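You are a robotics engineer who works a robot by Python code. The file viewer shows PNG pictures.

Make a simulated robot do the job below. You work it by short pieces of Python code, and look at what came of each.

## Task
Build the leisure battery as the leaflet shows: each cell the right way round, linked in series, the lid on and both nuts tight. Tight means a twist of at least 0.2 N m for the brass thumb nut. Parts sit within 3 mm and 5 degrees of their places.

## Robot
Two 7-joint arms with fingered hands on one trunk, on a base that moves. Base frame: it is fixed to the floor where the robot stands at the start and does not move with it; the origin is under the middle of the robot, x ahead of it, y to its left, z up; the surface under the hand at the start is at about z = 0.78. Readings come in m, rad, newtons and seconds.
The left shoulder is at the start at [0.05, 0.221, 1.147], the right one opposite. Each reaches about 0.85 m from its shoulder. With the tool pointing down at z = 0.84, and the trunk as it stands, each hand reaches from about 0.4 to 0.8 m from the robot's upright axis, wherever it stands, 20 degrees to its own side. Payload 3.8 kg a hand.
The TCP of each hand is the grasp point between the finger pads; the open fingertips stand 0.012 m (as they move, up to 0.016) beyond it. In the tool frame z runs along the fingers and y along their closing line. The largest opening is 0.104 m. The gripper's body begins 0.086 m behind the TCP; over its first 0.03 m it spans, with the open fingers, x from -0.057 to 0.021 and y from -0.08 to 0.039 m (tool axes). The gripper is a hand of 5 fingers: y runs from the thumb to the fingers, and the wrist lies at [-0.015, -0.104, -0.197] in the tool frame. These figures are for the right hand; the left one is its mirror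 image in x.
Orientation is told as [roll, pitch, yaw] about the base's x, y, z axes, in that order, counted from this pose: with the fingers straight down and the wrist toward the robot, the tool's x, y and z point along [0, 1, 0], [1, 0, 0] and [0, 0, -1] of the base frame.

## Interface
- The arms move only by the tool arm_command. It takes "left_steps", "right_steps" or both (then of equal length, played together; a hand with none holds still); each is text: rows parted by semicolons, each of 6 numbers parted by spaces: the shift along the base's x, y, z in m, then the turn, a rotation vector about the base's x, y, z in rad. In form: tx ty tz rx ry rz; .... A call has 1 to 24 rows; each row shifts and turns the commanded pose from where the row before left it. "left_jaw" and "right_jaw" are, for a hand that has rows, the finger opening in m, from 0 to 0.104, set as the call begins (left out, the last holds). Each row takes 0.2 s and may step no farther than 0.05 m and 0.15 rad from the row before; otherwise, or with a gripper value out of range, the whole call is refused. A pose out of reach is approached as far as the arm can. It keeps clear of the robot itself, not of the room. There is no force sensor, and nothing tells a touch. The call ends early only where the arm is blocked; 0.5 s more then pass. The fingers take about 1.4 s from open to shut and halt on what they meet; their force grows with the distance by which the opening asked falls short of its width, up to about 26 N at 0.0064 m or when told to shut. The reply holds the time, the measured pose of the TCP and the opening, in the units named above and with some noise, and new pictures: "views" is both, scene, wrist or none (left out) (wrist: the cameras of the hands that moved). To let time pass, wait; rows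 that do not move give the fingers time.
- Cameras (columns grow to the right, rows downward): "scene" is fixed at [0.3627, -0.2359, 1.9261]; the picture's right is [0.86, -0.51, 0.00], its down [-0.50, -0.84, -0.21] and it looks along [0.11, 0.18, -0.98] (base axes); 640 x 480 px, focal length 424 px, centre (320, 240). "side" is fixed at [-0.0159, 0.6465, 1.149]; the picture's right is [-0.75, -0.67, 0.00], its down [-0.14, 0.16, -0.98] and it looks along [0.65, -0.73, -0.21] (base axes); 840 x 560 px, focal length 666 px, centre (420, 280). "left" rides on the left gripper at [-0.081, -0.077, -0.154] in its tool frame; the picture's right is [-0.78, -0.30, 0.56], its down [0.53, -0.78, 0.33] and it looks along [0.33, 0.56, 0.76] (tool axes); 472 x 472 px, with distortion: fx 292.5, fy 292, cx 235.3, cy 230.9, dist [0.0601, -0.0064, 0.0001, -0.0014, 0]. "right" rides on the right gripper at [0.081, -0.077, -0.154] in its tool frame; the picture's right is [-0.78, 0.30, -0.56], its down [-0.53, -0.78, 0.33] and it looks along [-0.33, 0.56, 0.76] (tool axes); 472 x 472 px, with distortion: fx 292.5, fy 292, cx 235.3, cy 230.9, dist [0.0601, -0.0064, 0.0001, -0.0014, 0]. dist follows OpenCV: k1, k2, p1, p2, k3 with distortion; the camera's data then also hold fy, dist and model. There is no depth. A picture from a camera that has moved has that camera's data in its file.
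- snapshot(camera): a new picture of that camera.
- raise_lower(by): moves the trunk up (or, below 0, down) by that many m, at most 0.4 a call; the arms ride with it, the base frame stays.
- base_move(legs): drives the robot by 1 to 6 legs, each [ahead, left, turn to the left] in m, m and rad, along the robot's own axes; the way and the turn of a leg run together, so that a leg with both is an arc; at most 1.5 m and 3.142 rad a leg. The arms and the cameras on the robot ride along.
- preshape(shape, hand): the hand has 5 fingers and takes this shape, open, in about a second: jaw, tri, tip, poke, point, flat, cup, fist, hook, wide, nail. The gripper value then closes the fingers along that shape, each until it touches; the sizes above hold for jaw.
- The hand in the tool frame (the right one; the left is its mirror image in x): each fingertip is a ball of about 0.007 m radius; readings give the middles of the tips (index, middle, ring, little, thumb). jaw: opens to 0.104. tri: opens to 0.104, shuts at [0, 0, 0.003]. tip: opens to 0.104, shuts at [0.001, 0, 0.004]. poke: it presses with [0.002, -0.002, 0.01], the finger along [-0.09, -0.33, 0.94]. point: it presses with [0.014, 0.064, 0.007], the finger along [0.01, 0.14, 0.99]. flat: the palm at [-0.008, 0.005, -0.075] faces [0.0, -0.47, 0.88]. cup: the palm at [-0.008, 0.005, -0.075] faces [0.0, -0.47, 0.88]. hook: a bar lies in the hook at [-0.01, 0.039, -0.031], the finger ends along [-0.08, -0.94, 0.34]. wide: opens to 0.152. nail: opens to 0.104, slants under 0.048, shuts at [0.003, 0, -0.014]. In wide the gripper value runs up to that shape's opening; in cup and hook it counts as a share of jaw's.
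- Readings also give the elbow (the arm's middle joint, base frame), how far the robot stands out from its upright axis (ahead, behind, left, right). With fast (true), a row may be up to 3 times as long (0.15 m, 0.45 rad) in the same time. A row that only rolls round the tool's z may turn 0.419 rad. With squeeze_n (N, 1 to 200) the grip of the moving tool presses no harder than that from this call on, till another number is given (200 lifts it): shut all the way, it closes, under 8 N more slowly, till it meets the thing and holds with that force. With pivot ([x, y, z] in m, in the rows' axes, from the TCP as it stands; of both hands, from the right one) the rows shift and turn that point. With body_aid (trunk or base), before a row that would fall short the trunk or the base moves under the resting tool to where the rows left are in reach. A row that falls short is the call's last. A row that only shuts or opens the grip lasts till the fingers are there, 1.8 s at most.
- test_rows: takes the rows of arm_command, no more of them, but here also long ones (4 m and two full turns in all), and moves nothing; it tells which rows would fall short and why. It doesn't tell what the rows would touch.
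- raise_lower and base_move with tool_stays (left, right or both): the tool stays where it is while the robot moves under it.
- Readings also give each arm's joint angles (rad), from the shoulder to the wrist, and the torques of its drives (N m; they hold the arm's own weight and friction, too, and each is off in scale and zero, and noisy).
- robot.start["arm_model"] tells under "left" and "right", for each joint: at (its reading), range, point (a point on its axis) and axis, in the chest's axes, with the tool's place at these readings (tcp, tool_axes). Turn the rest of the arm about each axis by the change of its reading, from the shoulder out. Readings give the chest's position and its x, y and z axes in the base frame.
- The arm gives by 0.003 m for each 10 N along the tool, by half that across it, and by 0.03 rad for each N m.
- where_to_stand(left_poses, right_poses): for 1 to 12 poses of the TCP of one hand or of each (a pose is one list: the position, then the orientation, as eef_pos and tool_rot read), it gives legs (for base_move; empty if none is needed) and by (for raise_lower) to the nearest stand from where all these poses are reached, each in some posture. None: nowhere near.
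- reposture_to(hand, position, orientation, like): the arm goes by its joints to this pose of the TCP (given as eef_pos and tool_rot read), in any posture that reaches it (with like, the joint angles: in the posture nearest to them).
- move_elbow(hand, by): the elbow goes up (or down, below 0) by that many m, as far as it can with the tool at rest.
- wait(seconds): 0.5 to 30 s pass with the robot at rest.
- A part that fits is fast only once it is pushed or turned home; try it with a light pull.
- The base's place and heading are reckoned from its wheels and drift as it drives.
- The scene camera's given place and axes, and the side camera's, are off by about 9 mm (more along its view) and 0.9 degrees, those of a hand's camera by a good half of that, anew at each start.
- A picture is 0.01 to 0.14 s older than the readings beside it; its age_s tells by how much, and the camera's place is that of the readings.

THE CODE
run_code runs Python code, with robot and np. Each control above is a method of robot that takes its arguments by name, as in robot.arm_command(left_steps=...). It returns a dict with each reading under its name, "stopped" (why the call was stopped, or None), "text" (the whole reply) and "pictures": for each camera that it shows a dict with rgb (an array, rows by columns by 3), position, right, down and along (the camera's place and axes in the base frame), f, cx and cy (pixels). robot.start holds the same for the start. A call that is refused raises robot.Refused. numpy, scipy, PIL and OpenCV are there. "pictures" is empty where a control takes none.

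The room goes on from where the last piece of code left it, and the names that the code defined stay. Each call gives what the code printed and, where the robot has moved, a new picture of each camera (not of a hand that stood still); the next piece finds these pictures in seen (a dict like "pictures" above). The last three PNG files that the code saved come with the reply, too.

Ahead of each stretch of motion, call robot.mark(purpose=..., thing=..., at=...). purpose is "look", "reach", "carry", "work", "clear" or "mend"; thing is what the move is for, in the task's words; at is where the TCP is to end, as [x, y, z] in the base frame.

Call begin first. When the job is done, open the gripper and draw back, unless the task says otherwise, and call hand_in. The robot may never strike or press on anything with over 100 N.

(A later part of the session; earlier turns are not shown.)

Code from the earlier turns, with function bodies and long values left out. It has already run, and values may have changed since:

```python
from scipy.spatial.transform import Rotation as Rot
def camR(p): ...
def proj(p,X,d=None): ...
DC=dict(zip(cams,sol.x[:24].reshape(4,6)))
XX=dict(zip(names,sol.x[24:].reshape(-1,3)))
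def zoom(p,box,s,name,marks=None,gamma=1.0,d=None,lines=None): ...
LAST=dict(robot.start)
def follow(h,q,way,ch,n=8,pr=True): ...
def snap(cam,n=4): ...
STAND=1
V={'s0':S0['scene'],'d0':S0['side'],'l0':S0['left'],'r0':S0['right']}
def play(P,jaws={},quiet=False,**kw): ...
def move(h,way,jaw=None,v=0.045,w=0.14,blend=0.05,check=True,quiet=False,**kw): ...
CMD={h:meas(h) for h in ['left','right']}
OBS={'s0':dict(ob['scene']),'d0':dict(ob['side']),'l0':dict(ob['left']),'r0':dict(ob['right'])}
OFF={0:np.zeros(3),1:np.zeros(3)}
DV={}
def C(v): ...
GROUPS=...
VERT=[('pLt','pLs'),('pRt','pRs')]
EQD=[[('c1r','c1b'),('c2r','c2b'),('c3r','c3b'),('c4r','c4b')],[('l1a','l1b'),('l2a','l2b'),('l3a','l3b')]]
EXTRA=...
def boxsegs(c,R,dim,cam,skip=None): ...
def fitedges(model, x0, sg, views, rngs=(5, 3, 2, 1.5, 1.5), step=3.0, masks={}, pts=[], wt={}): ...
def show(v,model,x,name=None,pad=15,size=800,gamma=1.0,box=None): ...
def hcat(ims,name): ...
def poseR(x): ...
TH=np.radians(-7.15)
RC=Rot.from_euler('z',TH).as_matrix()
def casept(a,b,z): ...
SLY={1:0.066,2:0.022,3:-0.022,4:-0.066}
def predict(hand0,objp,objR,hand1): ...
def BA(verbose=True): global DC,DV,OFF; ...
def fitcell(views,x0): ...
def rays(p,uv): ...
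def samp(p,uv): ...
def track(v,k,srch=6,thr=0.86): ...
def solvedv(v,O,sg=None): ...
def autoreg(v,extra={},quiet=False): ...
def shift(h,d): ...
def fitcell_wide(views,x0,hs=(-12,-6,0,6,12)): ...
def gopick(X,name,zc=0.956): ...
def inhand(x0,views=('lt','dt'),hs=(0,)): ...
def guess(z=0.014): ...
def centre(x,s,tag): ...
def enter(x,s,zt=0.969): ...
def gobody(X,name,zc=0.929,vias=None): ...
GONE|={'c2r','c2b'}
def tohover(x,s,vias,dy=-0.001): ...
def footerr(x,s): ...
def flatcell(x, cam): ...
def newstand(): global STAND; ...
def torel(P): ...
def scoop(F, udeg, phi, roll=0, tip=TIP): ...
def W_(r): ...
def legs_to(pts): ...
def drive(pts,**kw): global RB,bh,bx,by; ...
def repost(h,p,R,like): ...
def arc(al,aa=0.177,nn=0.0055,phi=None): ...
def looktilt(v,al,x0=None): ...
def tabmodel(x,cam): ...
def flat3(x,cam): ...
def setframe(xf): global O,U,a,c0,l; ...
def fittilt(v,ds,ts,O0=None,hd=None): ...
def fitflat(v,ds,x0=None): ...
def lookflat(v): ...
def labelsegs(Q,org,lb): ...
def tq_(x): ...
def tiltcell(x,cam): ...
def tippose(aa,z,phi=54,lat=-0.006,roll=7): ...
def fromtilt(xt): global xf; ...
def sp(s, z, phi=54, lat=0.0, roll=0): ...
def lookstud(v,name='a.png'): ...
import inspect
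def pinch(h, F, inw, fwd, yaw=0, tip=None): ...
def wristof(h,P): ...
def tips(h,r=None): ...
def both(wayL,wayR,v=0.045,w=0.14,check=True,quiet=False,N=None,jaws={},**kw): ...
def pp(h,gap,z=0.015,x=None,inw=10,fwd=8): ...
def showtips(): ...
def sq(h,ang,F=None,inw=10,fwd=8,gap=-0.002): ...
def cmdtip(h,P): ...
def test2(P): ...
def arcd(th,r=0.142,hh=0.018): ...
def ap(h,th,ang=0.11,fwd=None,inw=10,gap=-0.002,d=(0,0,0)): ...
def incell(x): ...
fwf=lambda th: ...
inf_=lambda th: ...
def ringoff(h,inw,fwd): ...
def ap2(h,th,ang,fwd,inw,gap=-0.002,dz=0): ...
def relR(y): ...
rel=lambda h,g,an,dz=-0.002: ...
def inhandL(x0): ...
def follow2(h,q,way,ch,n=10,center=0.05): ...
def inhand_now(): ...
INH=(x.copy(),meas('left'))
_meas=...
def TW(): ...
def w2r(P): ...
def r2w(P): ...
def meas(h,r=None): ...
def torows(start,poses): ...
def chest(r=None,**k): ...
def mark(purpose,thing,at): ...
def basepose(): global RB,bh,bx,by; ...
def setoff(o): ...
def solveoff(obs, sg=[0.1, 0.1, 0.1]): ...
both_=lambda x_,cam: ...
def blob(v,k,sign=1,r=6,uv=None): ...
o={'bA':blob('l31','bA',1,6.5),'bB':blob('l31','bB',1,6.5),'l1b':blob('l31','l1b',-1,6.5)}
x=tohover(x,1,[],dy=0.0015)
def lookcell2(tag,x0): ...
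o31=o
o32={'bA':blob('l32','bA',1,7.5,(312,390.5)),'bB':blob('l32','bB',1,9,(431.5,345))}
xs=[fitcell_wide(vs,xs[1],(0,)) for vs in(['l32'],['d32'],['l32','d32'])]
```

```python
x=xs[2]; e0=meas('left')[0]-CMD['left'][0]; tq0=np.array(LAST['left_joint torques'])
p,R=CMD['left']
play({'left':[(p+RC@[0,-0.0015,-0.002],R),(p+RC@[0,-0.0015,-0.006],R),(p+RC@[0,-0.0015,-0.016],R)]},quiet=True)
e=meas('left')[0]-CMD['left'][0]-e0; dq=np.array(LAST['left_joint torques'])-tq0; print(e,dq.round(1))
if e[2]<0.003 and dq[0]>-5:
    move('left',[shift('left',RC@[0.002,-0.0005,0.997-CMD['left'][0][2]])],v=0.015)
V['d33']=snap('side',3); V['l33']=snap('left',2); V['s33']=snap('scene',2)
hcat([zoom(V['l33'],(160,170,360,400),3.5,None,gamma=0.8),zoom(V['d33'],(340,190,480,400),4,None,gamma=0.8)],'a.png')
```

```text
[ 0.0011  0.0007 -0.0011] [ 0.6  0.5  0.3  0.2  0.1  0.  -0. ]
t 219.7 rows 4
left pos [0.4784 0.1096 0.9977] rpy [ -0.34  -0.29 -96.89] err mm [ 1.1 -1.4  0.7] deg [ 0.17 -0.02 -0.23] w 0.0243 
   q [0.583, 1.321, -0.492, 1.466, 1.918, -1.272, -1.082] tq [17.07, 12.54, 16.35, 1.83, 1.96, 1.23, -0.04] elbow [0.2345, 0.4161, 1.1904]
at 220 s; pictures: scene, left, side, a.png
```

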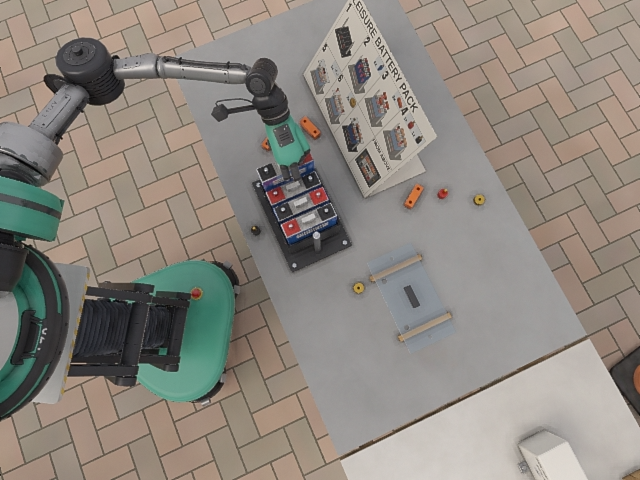

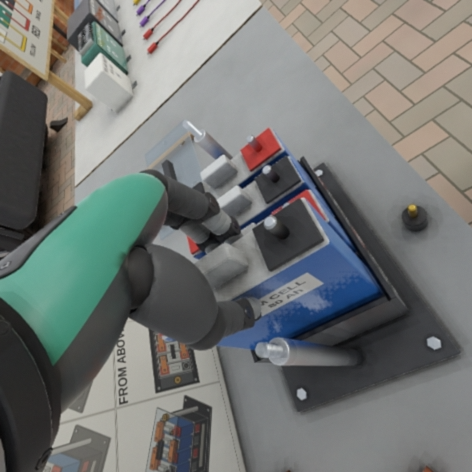

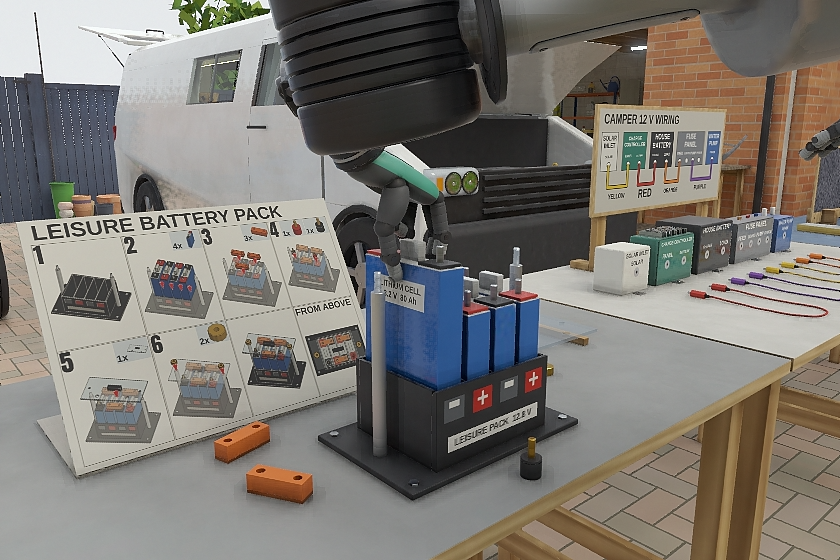

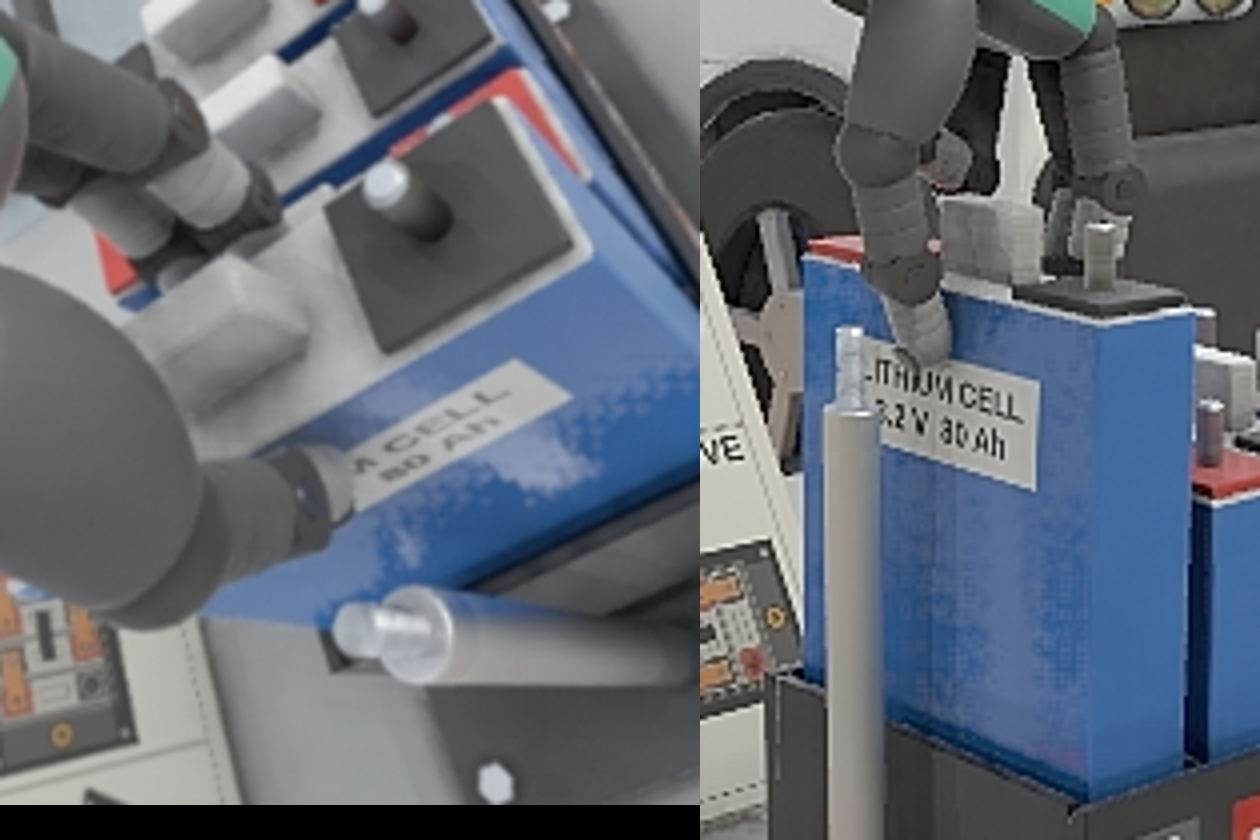

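```python
move('left',[shift('left',RC@[0,0,0.980-CMD['left'][0][2]])],v=0.012)
if abs(meas('left')[0][2]-0.980)<0.004:
    mark('clear','fourth cell',casept(0,SLY[1],1.05))
    play({'left':[shift('left',[0,0,0.001])]*4},{'left':0.038},quiet=True)
    V['d34']=snap('side'); V['l34']=snap('left')
    x=fitcell(['d34'],[*casept(0,SLY[1],0.9543),0,0,TH])
    hcat([zoom(V['l34'],(160,120,400,400),3,None,gamma=0.8),zoom(V['d34'],(340,220,560,420),4,None,gamma=0.8)],'a.png')
```

```text
t 220.7 rows 3
left pos [0.4779 0.1101 0.98  ] rpy [ -0.34  -0.34 -96.94] err mm [ 0.6 -0.9  0. ] deg [ 0.11 -0.01 -0.28] w 0.0244 
   q [0.559, 1.307, -0.499, 1.454, 1.915, -1.248, -1.107] tq [16.92, 12.09, 16.42, 1.95, 2.09, 1.33, -0.04] elbow [0.24, 0.4162, 1.184]
cell top [0.4679 0.1244 0.9569] tilt/head deg [-0.45  1.67 -9.65] bottom in case frame [-0.0157  0.0761  0.7919] {'d34': (158, 111, 0.37)}
at 223 s; pictures: scene, left, side, a.png
```

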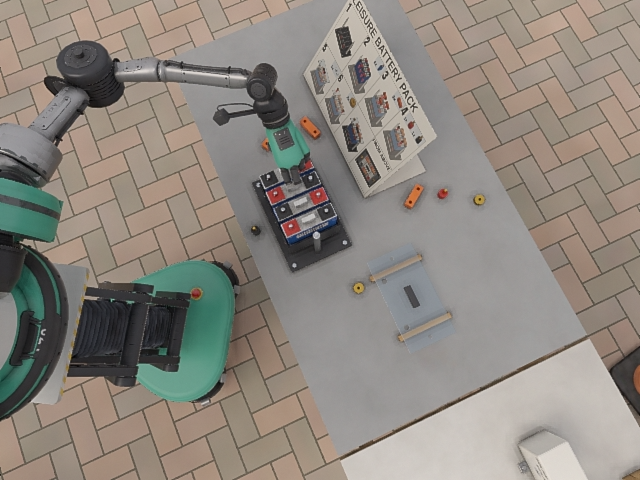

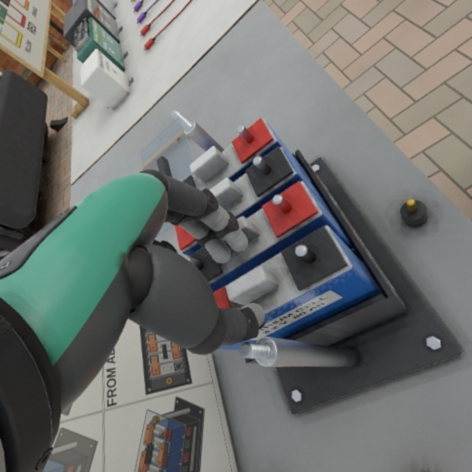

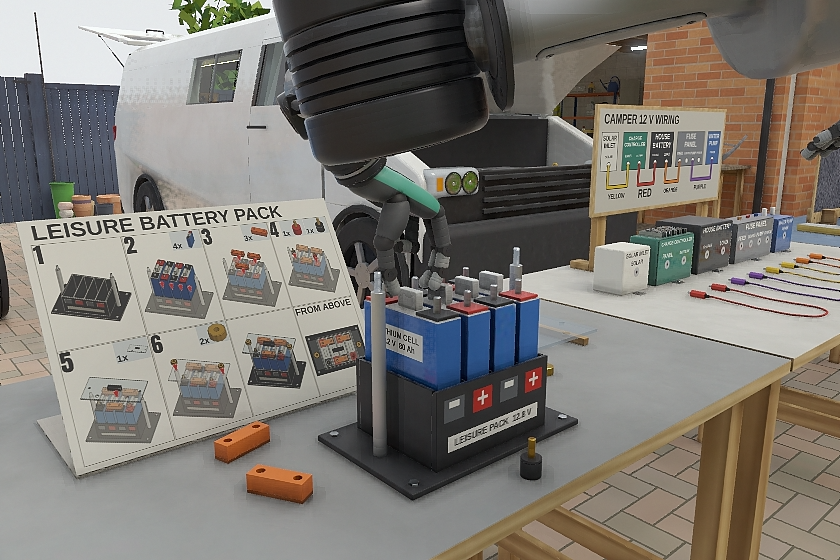

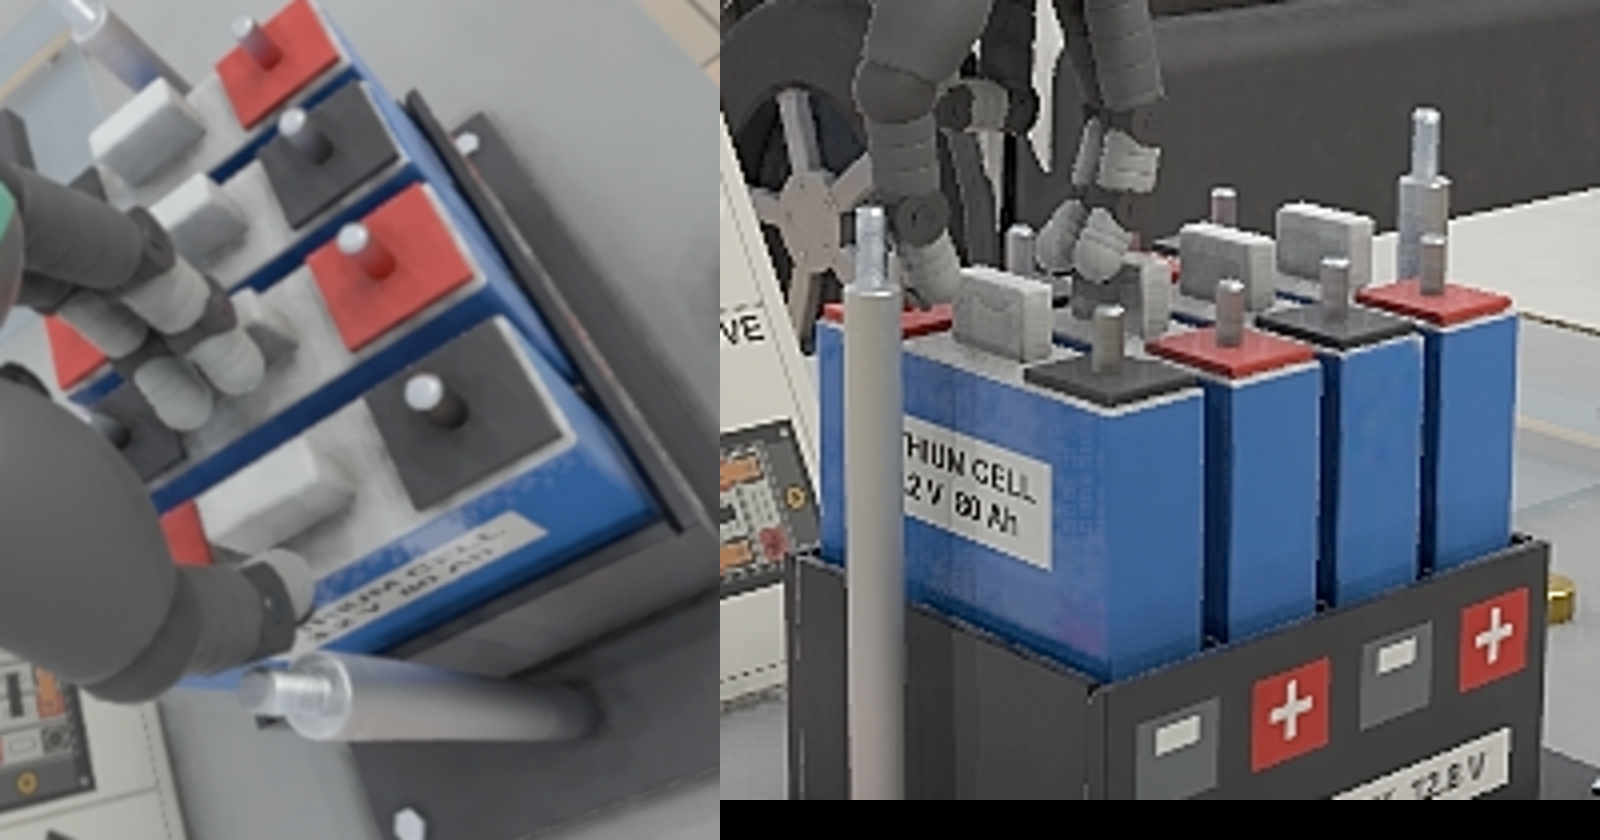

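```python
V['s34']=snap('scene',4)
for s in (1,2,3,4):
    for nm,sg in (('n',-1),('f',1)): XX['t%d%s'%(s,nm)]=casept(sg*0.045,SLY[s],0.9755)
ST=[k for k in XX if k[0]=='t']
o34={'bA':blob('l34','bA',1,8.5,(296,395.5)),'bB':blob('l34','bB',1,10,(433.5,343))}
solvedv('l34',o34)
for k in ['bC','capB','pRt','pLt']:
    t=track('l34',k,thr=0.8); print(k,t,proj(C('l34'),XX[k])[0])
zoom(V['l34'],(160,100,450,410),4,'a.png',marks=proj(C('l34'),np.array([XX[k] for k in ST+['bA','bB','bC','pLt','pLs','pRt','pRs','capB']])),gamma=0.8)
zoom(V['d34'],(365,240,545,330),8,'b.png',marks=proj(C('d34'),np.array([XX[k] for k in ST+['pLt','pLs','pRt','pRs']])),gamma=0.8)
zoom(V['d34'],(200,410,330,510),8,'c.png',marks=proj(C('d34'),np.array([XX[k] for k in ['l1a','l1b','l2a','l2b']])),gamma=0.8)
```

```text
bC [315.678  167.7121] [314.178  169.2121]
capB None [408.0971 202.0378]
pRt None [172.4082 114.533 ]
pLt None [243.8874 349.9856]
at 223 s; pictures: a.png, b.png, c.png
```

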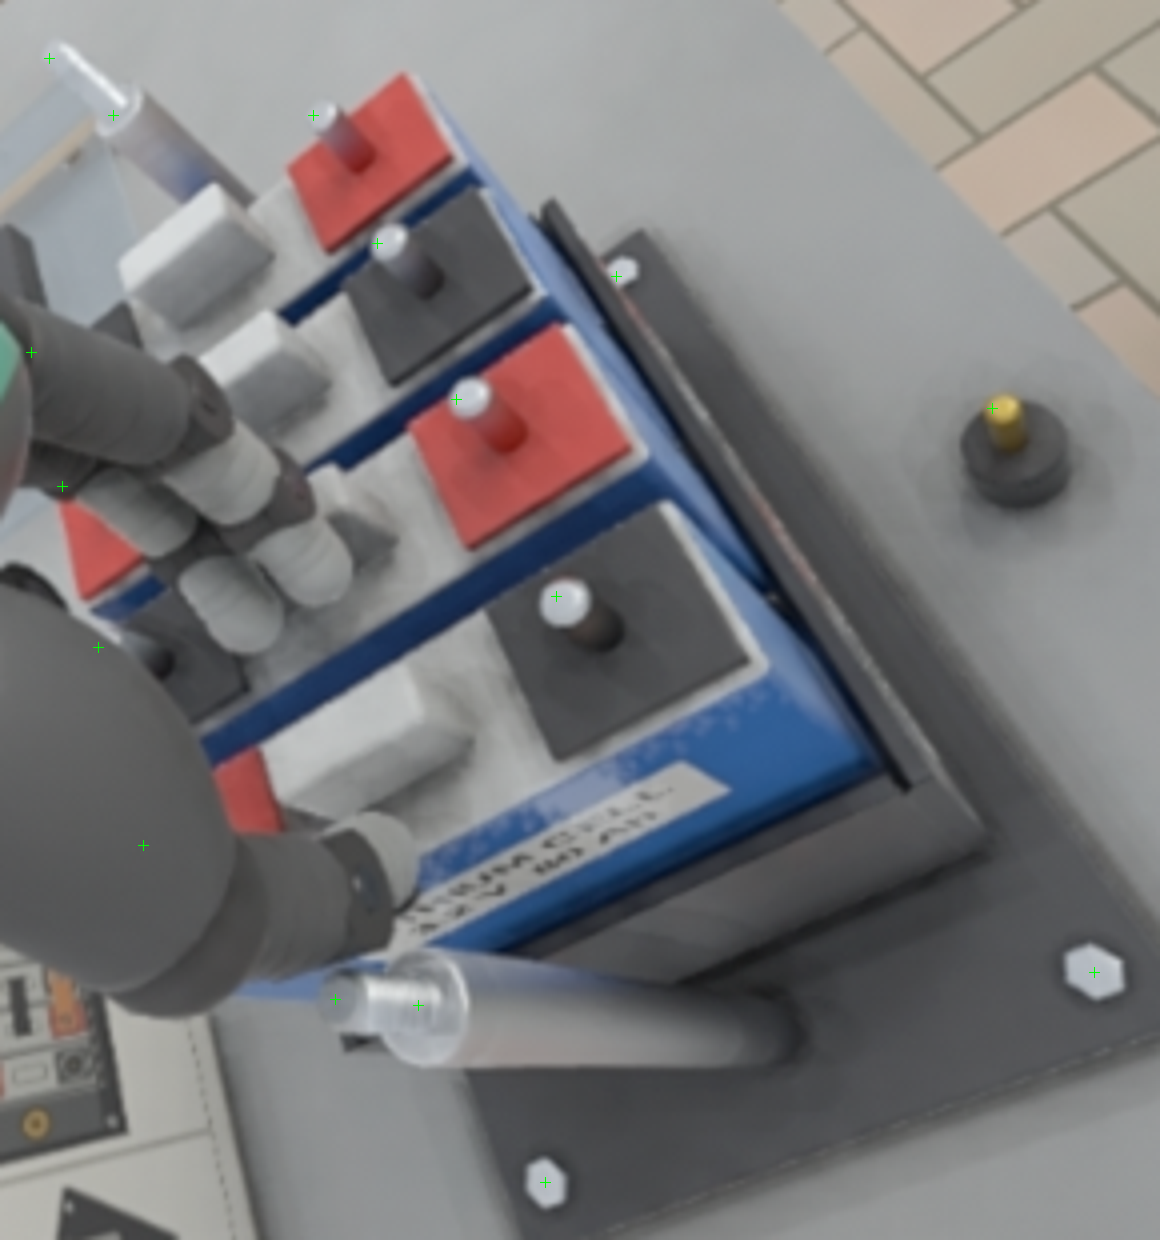

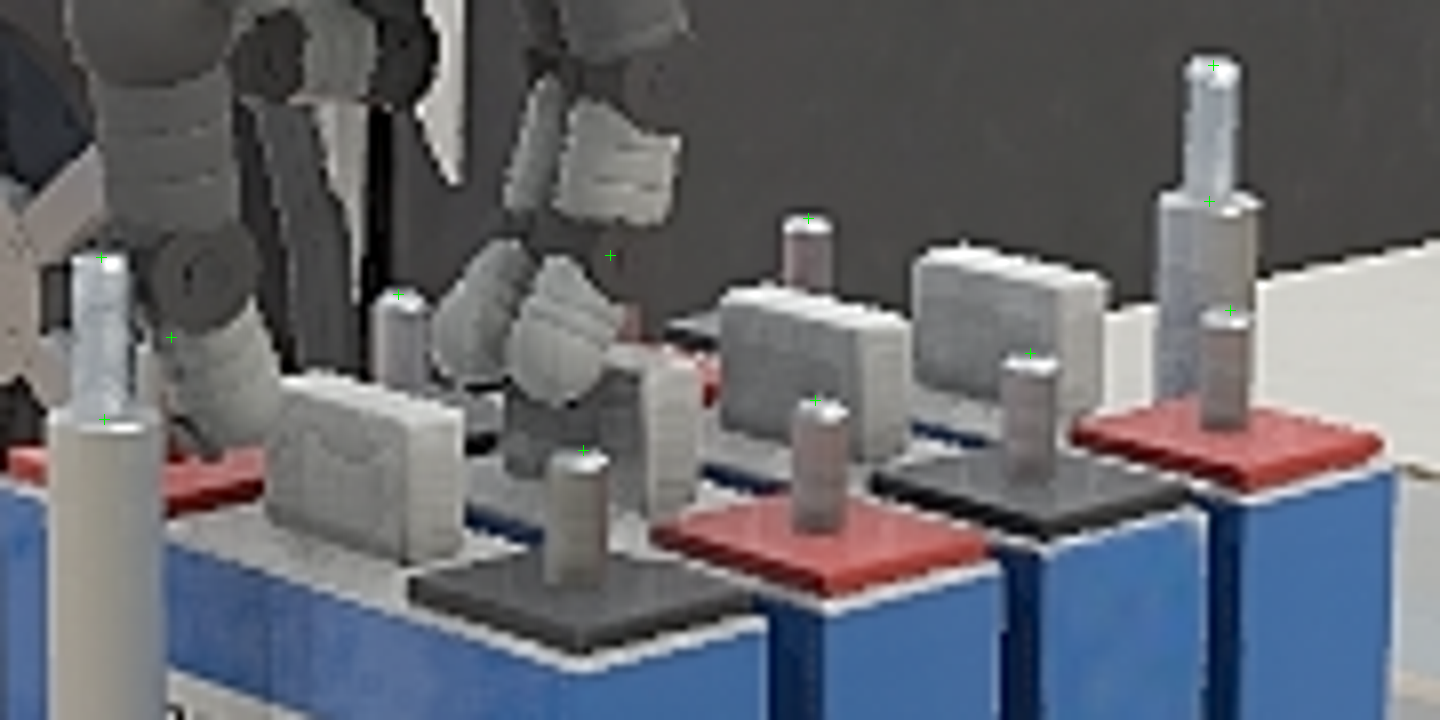

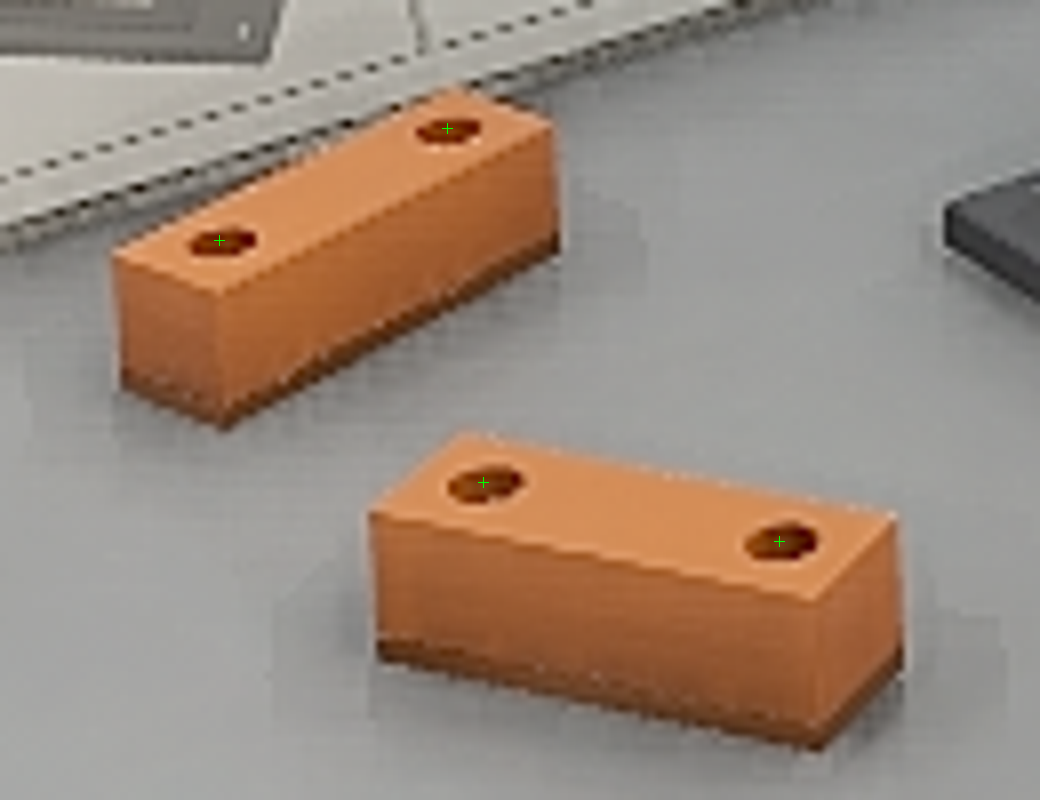

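```python
f=lambda b,s,p:(b[0]+p[0]/s,b[1]+p[1]/s)
OBS['l34']={k:f((160,100),4,p) for k,p in dict(pRt=(60,50),pRs=(118,112),t4n=(325,116),t3n=(391,241),t2n=(469,398),t1n=(565,603),bC=(622,271),capB=(1003,407),pLt=(342,1000),pLs=(425,1006),bB=(1094,971),bA=(545,1183)).items()}
OBS['d34']={k:f((365,240),8,p) for k,p in dict(t1n=(579,458),t2n=(821,408),t3n=(1031,361),t4n=(1226,317),t2f=(402,300),t4f=(808,225),pLt=(100,262),pLs=(106,420),pRt=(1213,66),pRs=(1210,202)).items()}
OBS['l31']={k:tuple(v) for k,v in o31.items() if k!='pLt'}; OBS['l32']={k:tuple(v) for k,v in o32.items()}
src=inspect.getsource(BA).replace("O[s]/[.008,.008,.012]","O[s]/([.008,.008,.012] if s<2 else [.2,.2,.2])").replace("    DC,OFF,dv,X=un(sol.x); DV=dict(dv)","    old={h:w2r(CMD[h]) for h in CMD}; DC,OFF,dv,X=un(sol.x); DV.update(dv); CMD.update({h:r2w(old[h]) for h in old}); basepose()")
open('ba2.py','w').write(src); exec(compile(src,'ba2.py','exec'))
print(GROUPS,VERT,EQD,len(EXTRA))
GROUPS.append(['t1n','t2n','t3n','t4n'])
import time; t0=time.time(); BA(); print(time.time()-t0)
for k in ST[::2]+['pLt','pRt','capB','l1a','l1b','l2a','l2b']: print(k,XX[k],(RC.T@(XX[k]-casept(0,0,0))).round(4))
```

```text
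[['bA', 'bB', 'bC', 'bD'], ['l1a', 'l1b', 'l2a', 'l2b', 'l3a', 'l3b'], ['c1r', 'c1b', 'c2r', 'c2b', 'c3r', 'c3b', 'c4r', 'c4b'], ['lh1', 'lh2', 'lh3', 'lh4'], ['n1', 'n2'], ['capR', 'capB'], ['pLt', 'pRt'], ['pLs', 'pRs'], ['c1cn', 'c1cf']] [('pLt', 'pLs'), ('pRt', 'pRs')] [[('c1r', 'c1b'), ('c2r', 'c2b'), ('c3r', 'c3b'), ('c4r', 'c4b')], [('l1a', 'l1b'), ('l2a', 'l2b'), ('l3a', 'l3b')]] 2
scene [ 0.0051  0.0024 -0.0013 -0.0138 -0.006   0.0128]
side [ 0.0017 -0.0026 -0.0028 -0.013  -0.0037 -0.0016]
left [-0.0016  0.003  -0.0125 -0.0013 -0.0069 -0.0007]
right [-0.0046 -0.0022 -0.0061 -0.0018  0.0021 -0.0047]
{0: array([-0.0006, -0.0014, -0.001 ]), 2: array([-0.,  0., -0.]), 3: array([-0., -0., -0.]), 4: array([ 0., -0.,  0.]), 5: array([-0., -0.,  0.]), 6: array([-0.,  0., -0.]), 7: array([-0.0182, -0.0124, -0.0295]), 1: array([0., 0., 0.])}
s0 rms 0.15 {} 
d0 rms 0.25 {'lh4': [-0.1, 0.8]} 
l0 rms 0.30 {'bC': [0.9, 0.1]} [-0.  -0.2  0.6 -1.4 -0.7 -0.5]
r0 rms 0.24 {} [-0.   0.2 -0.  -1.6  0.6  0.5]
l1 rms 0.14 {} [-0.   0.2 -0.3 -0.4 -1.4  0.1]
l2 rms 0.24 {} [-0.3 -0.2  0.2 -0.3 -0.9 -0.8]
s2 rms 0.11 {} 
d1 rms 0.30 {'c1cf': [-1.3, -0.4]} 
l5 rms 0.18 {} [ 0.4 -0.  -0.4 -1.5 -0.5  1.8]
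l3 rms 0.13 {} [-0.1  0.1 -0.9  1.4 -0.7  0. ]
l4 rms 0.06 {} [-0.3 -0.   0.4 -0.4 -0.2 -0.3]
l34 rms 0.31 {'pRt': [-0.9, 0.3]} [ 0.5 -0.1  0.4 -0.2 -1.1  1. ]
d34 rms 0.16 {} 
l31 rms 0.14 {} [-0.6  0.6  0.3  3.   1.9 -1.9]
l32 rms 0.16 {} [ 0.1 -0.4 -0.5 -0.9 -0.5  1.2]
13.47917914390564
t1n [0.4332 0.1174 0.9746] [-0.0444  0.0661  0.9746]
t2n [0.4266 0.0732 0.9746] [-0.0455  0.0215  0.9746]
t3n [0.4212 0.0301 0.9747] [-0.0456 -0.022   0.9747]
t4n [ 0.4166 -0.0129  0.9747] [-0.0449 -0.0653  0.9747]
pLt [0.483  0.1578 1.0014] [0.     0.1123 1.0014]
pRt [ 0.4554 -0.0658  1.0014] [ 0.0001 -0.113   1.0014]
capB [0.3378 0.0685 0.8233] [-0.1331  0.0059  0.8233]
l1a [0.5321 0.2854 0.8021] [0.0331 0.2449 0.8021]
l1b [0.4912 0.2686 0.8021] [-0.0054  0.2232  0.8021]
l2a [0.6258 0.2265 0.8021] [0.1334 0.198  0.8021]
l2b [0.6186 0.2701 0.8022] [0.1209 0.2404 0.8022]
at 223 s; pictures: none, as the robot has not moved
```

```python
def linkpose(n):
    A,B=XX['l%da'%n],XX['l%db'%n]; d=A-B; return (A+B)/2,(np.degrees(np.arctan2(d[1],d[0]))+90)%180-90
c,hd=linkpose(1); print(c,hd)
p,R=CMD['left']; yaw=hd-90
way=[((p[0],p[1],1.05),R),((c[0]-0.004,c[1]-0.01,1.04),yaw-8),((c[0],c[1],0.85),yaw)]
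follow('left',LAST['left_joint angles'],way+[((c[0],c[1],0.797),yaw)],chest())
mark('reach','first link',(c[0],c[1],0.797))
move('left',way,blend=0.04)
V['l35']=snap('left',3); V['d35']=snap('side',3); V['s35']=snap('scene',4)
o=autoreg('l35')
zoom(V['l35'],(0,0,472,472),2.5,'a.png',marks=proj(C('l35'),np.array([XX[k] for k in XX if k not in GONE])),gamma=0.8)
zoom(V['d35'],(365,240,545,330),8,'b.png',marks=proj(C('d35'),np.array([XX[k] for k in ST+['pLt','pLs','pRt','pRs']])),gamma=0.8)
zoom(V['s35'],(250,160,350,260),10,'c.png',marks=proj(C('s35'),np.array([XX[k] for k in ST+['pLt','pRt']])),gamma=0.8)
```

```text
[0.5116 0.277  0.8021] 22.39163557947448
[0.478 0.109 1.05 ]  [ 0.65  1.32 -0.42  1.48  1.89 -1.39 -1.01] margin 0.62 err 0.000 elbow [0.24 0.39 1.2 ]
[0.508 0.267 1.04 ] -75.60836442052552 [ 0.69  1.78 -0.87  1.4   2.38 -1.08 -1.2 ] margin 0.48 err 0.000 elbow [0.18 0.45 1.29]
[0.512 0.277 0.85 ] -67.60836442052552 [ 0.79  1.53 -1.36  1.21  2.59 -0.72 -1.46] margin 0.27 err 0.000 elbow [0.21 0.43 1.22]
[0.512 0.277 0.797] -67.60836442052552 [ 0.21  1.33 -0.68  1.05  2.41 -0.76 -1.47] margin 0.26 err 0.000 elbow [0.21 0.41 1.17]
t 225.2 rows 11
left pos [0.513  0.274  0.8492] rpy [  0.11   0.34 -67.81] err mm [ 1.4 -3.  -0.8] deg [ 0.36  0.02 -0.2 ] w 0.038 
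   q [0.428, 1.524, -0.983, 1.215, 2.541, -0.723, -1.429] tq [7.25, 13.15, 8.4, -2.2, 0.16, 0.25, -0.16] elbow [0.2181, 0.4459, 1.2214]
l35 reg [ 2.   0.2 -0.2  2.  -1.4 -2.5] {'bB': 0.1, 'l1b': 0.2, 'bA': 0.4}
at 225 s; pictures: scene, left, side, a.png, b.png, c.png
```

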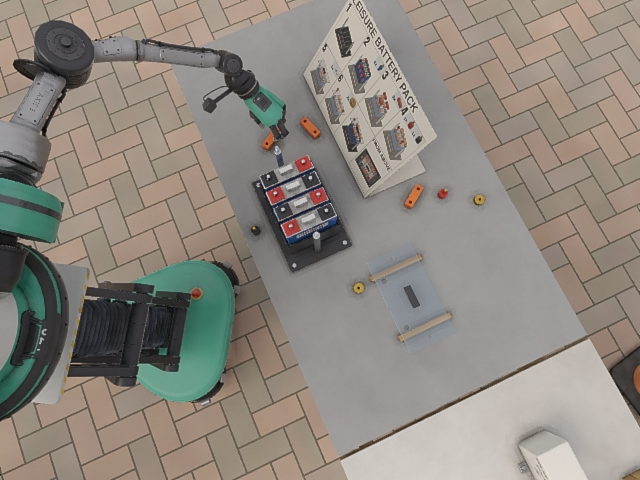

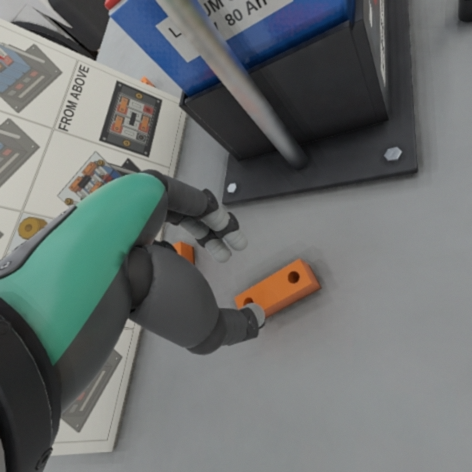

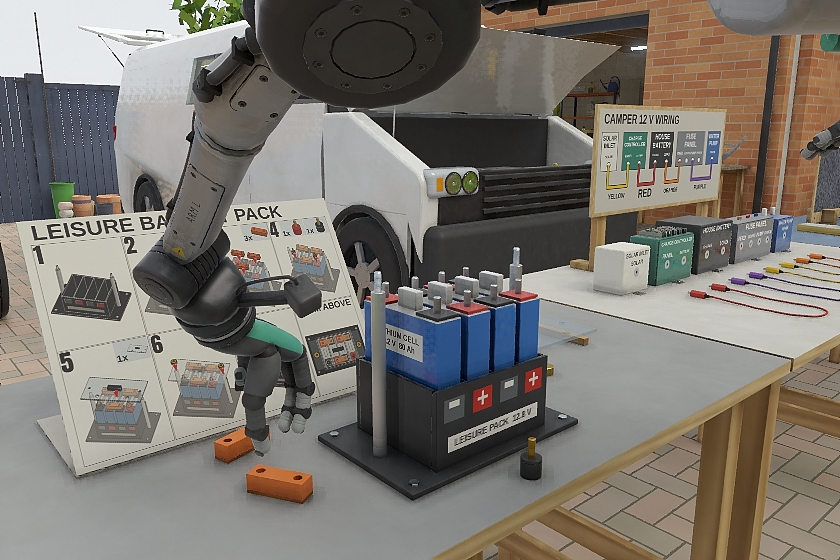

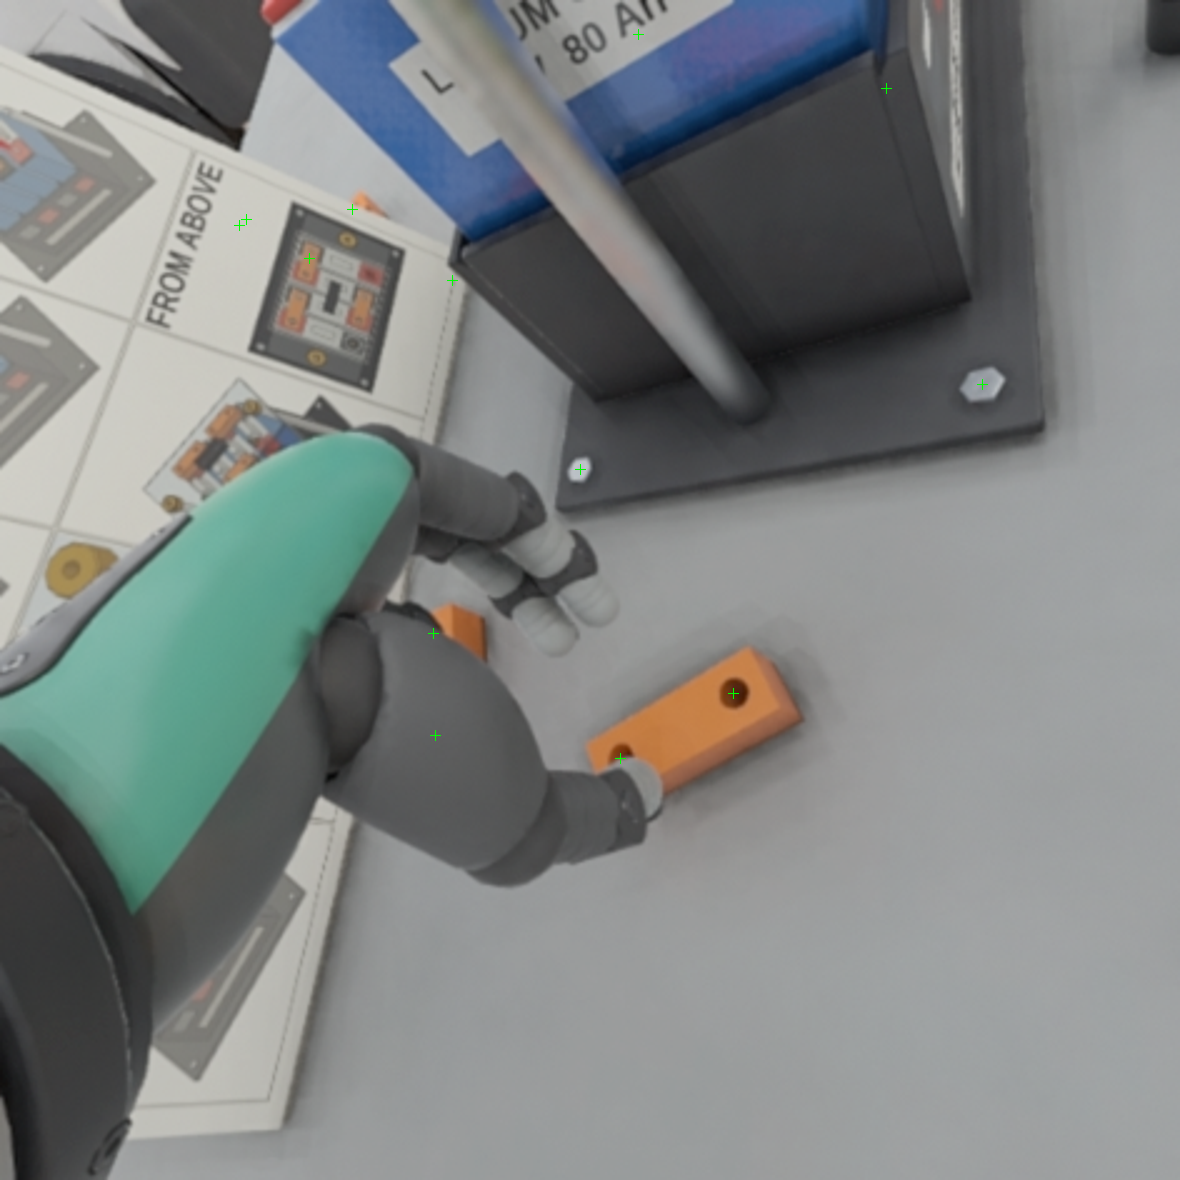

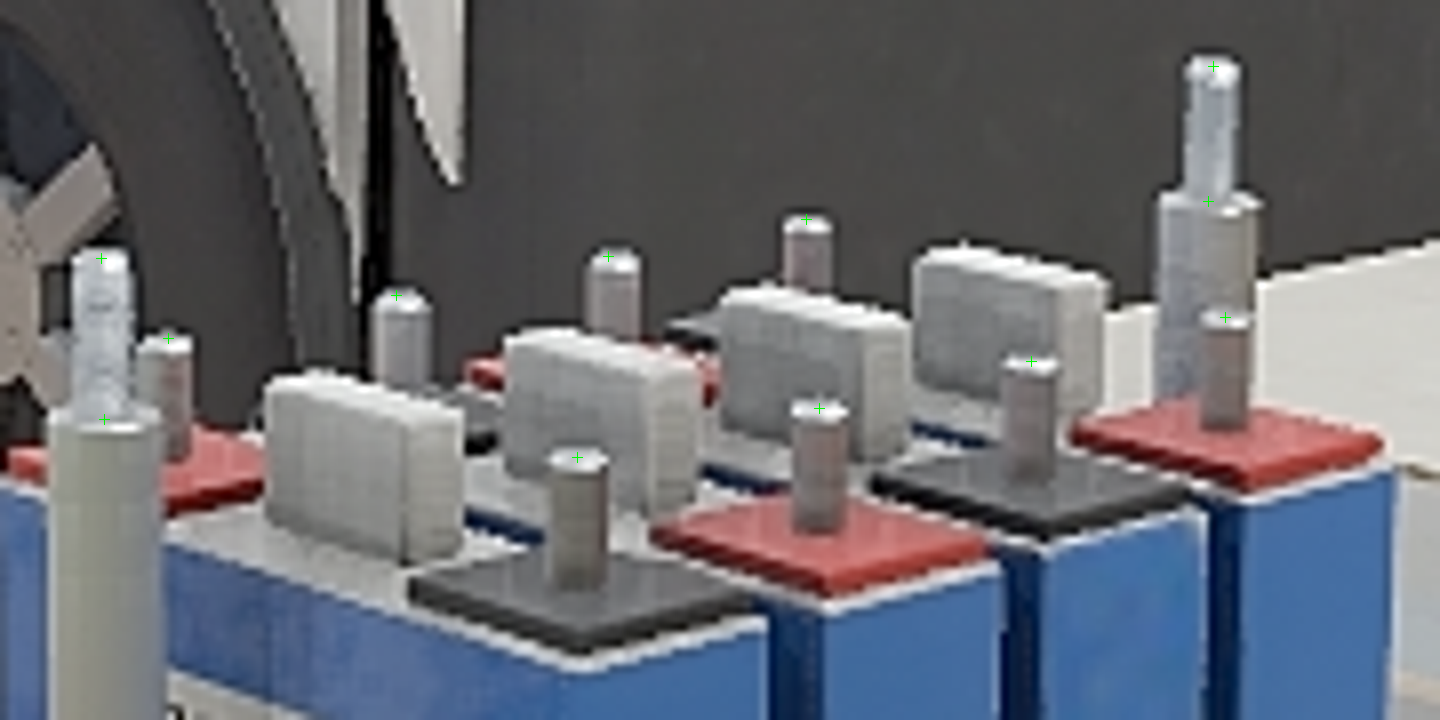

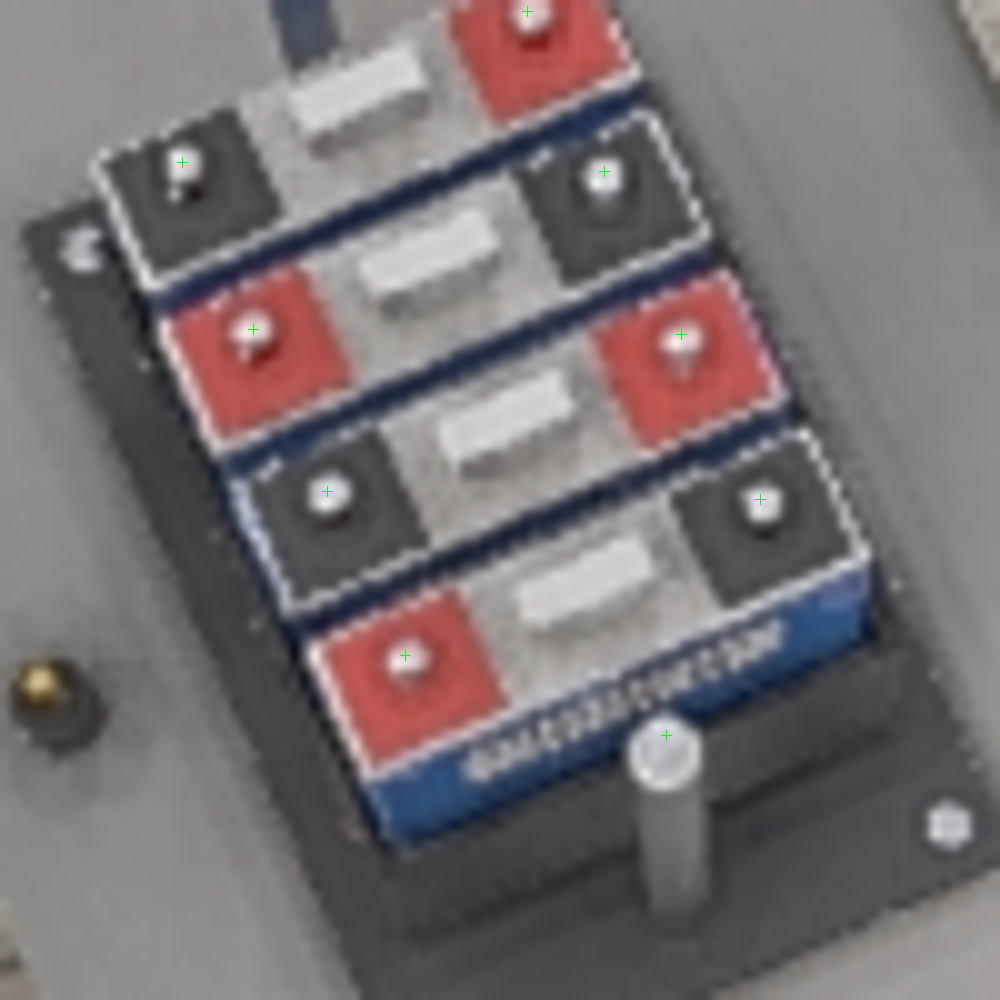

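```python
OBS['d35']={k:f((365,240),8,p) for k,p in dict(t1f=(166,343),t3f=(612,261)).items()}
OBS['s35']={k:f((250,160),10,p) for k,p in dict(t1f=(530,15),t2f=(602,176),t3f=(681,340),t4f=(762,503),t1n=(183,164),t2n=(252,329),t3n=(328,494),t4n=(407,659)).items()}
OBS['l35']={k:tuple(v) for k,v in o.items()}
GROUPS[-1]=list(ST); EQD.append([('t%dn'%s,'t%df'%s) for s in(1,2,3,4)])
BA(False); print(OFF[STAND])
for k in ST: print(k,XX[k],(RC.T@(XX[k]-casept(0,0,0))).round(4))
MOUNT={}
def getmount(h):
    r=robot.snapshot(camera=h); p=r['pictures'][h]
    if h+'_eef_pos' not in r: print('no reading in snapshot',list(r)); return
    tp,tR=_meas(h,r); MOUNT[h]=(tR.T@(np.array(p['position'])-tp),tR.T@camR(p)); print(MOUNT[h])
getmount('left'); getmount('left'); getmount('right')
```

```text
[-0.0182 -0.012  -0.031 ]
t1n [0.4331 0.1166 0.9745] [-0.0444  0.0653  0.9745]
t1f [0.5222 0.1055 0.9745] [0.0455 0.0652 0.9745]
t2n [0.4264 0.0726 0.9745] [-0.0456  0.0208  0.9745]
t2f [0.5156 0.0615 0.9746] [0.0443 0.0207 0.9746]
t3n [0.4212 0.0294 0.9745] [-0.0456 -0.0228  0.9745]
t3f [0.5104 0.018  0.9745] [ 0.0444 -0.0231  0.9745]
t4n [ 0.4165 -0.0138  0.9745] [-0.0449 -0.0661  0.9745]
t4f [ 0.5056 -0.0256  0.9745] [ 0.045  -0.0669  0.9745]
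no reading in snapshot ['stopped', 'text', 'taken', 'pictures']
no reading in snapshot ['stopped', 'text', 'taken', 'pictures']
no reading in snapshot ['stopped', 'text', 'taken', 'pictures']
at 225 s; pictures: none, as the robot has not moved
```

```python
for h in ['left','right']:
    p=robot.start['pictures'][h]; tp,tR=_meas(h,robot.start); MOUNT[h]=(tR.T@(np.array(p['position'])-tp),tR.T@camR(p)); print(MOUNT[h])
def truetool(v):
    p=V[v]; h=p['cam']; q=C(v); d=DC[h]; Rm=MOUNT[h][1]; pm=MOUNT[h][0]+Rm@d[:3]; Rm=Rm@Rot.from_rotvec(d[3:6]).as_matrix()
    R=camR(q)@Rm.T; return q['position']-R@pm,R
def toolerr(v):
    h=V[v]['cam']; p,R=truetool(v); e=p-CMD[h][0]; r_=np.degrees(Rot.from_matrix(R@CMD[h][1].T).as_rotvec()); print(v,'true-cmd mm',(e*1000).round(1),'deg',r_.round(2)); return e
toolerr('l35')
LD=[0.068,0.02,0.0225]
def linkmodel(x,cam):
    # x: centre of the top face, tilts, heading, [dims]
    R=poseR(x); d=x[6:9] if len(x)>6 else LD; S=boxsegs(x[:3]-R[:,2]*d[2]/2,R,d,cam)
    up=(np.array(cam)-x[:3])@R[:,2]>0.02; ts=np.linspace(0,2*np.pi,9)
    for s in(-1,1):
        Pp=[x[:3]+R@[s*0.022+HR*np.cos(t),HR*np.sin(t),0] for t in ts]; S+=[(A,B,up) for A,B in zip(Pp,Pp[1:])]
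    return S
HR=0.0047
c,hd=linkpose(1)
xl,inf=fitedges(linkmodel,[*c,0,0,np.radians(hd),*LD],[.002,.002,.001,.001,.001,.02,.003,.003,.002],['l35','d35'],rngs=(3,2,1.5,1.5),step=1.5); print(xl,inf['n'],np.degrees(xl[5]))
hcat([show(v,linkmodel,xl,size=600,pad=15) for v in['l35','d35']],'a.png')
```

```text
(array([-0.0815, -0.0769, -0.1532]), array([[-0.7755,  0.5355,  0.3344],
       [-0.2967, -0.7766,  0.5557],
       [ 0.5573,  0.3318,  0.7612]]))
(array([ 0.0808, -0.077 , -0.1556]), array([[-0.7755, -0.535 , -0.3352],
       [ 0.2963, -0.7772,  0.5551],
       [-0.5575,  0.3312,  0.7612]]))
l35 true-cmd mm [-1.4 -1.6 -1.9] deg [ 0.36  0.12 -0.17]
[ 0.5112  0.2759  0.8016 -0.0553  0.0002  0.3917  0.0659  0.0211  0.022 ] {'l35': (224, 200, 0.23), 'd35': (195, 191, 0.21)} 22.442988587754567
at 225 s; pictures: a.png
```

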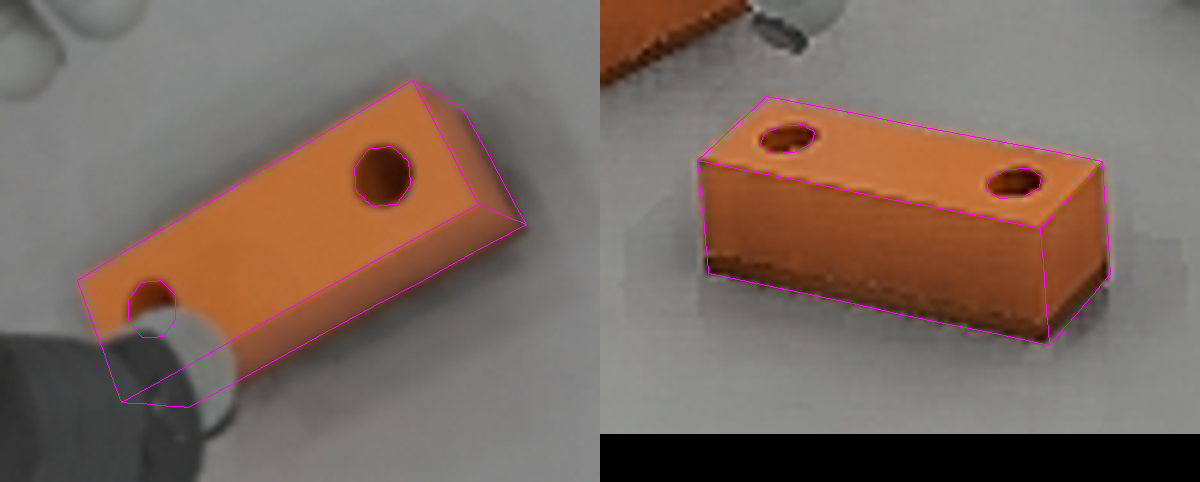

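```python
MOUNT['left']=(np.array([-0.081,-0.077,-0.154]),MOUNT['left'][1]); MOUNT['right']=(np.array([0.081,-0.077,-0.154]),MOUNT['right'][1])
for H0 in (0.019,0.022):
    xl,inf=fitedges(linkmodel,[*c,0,0,np.radians(hd),0.066,0.021,H0],[.002,.002,.001,1e-5,1e-5,.02,.003,.003,.002],['l35','d35'],rngs=(1.5,1.2,1.2),step=1.5); print(xl,inf['n'],np.degrees(xl[5]))
hcat([show(v,linkmodel,xl,size=700,pad=8,gamma=0.6) for v in['l35','d35']],'a.png')
```

```text
[ 0.5112  0.276   0.8017 -0.     -0.      0.3932  0.0657  0.0218  0.0174] {'l35': (215, 207, 0.16), 'd35': (185, 183, 0.13)} 22.52911686063299
[0.5109 0.2761 0.8019 0.     0.     0.3927 0.0657 0.0219 0.0217] {'l35': (203, 187, 0.11), 'd35': (194, 192, 0.11)} 22.49783104208312
at 225 s; pictures: a.png
```

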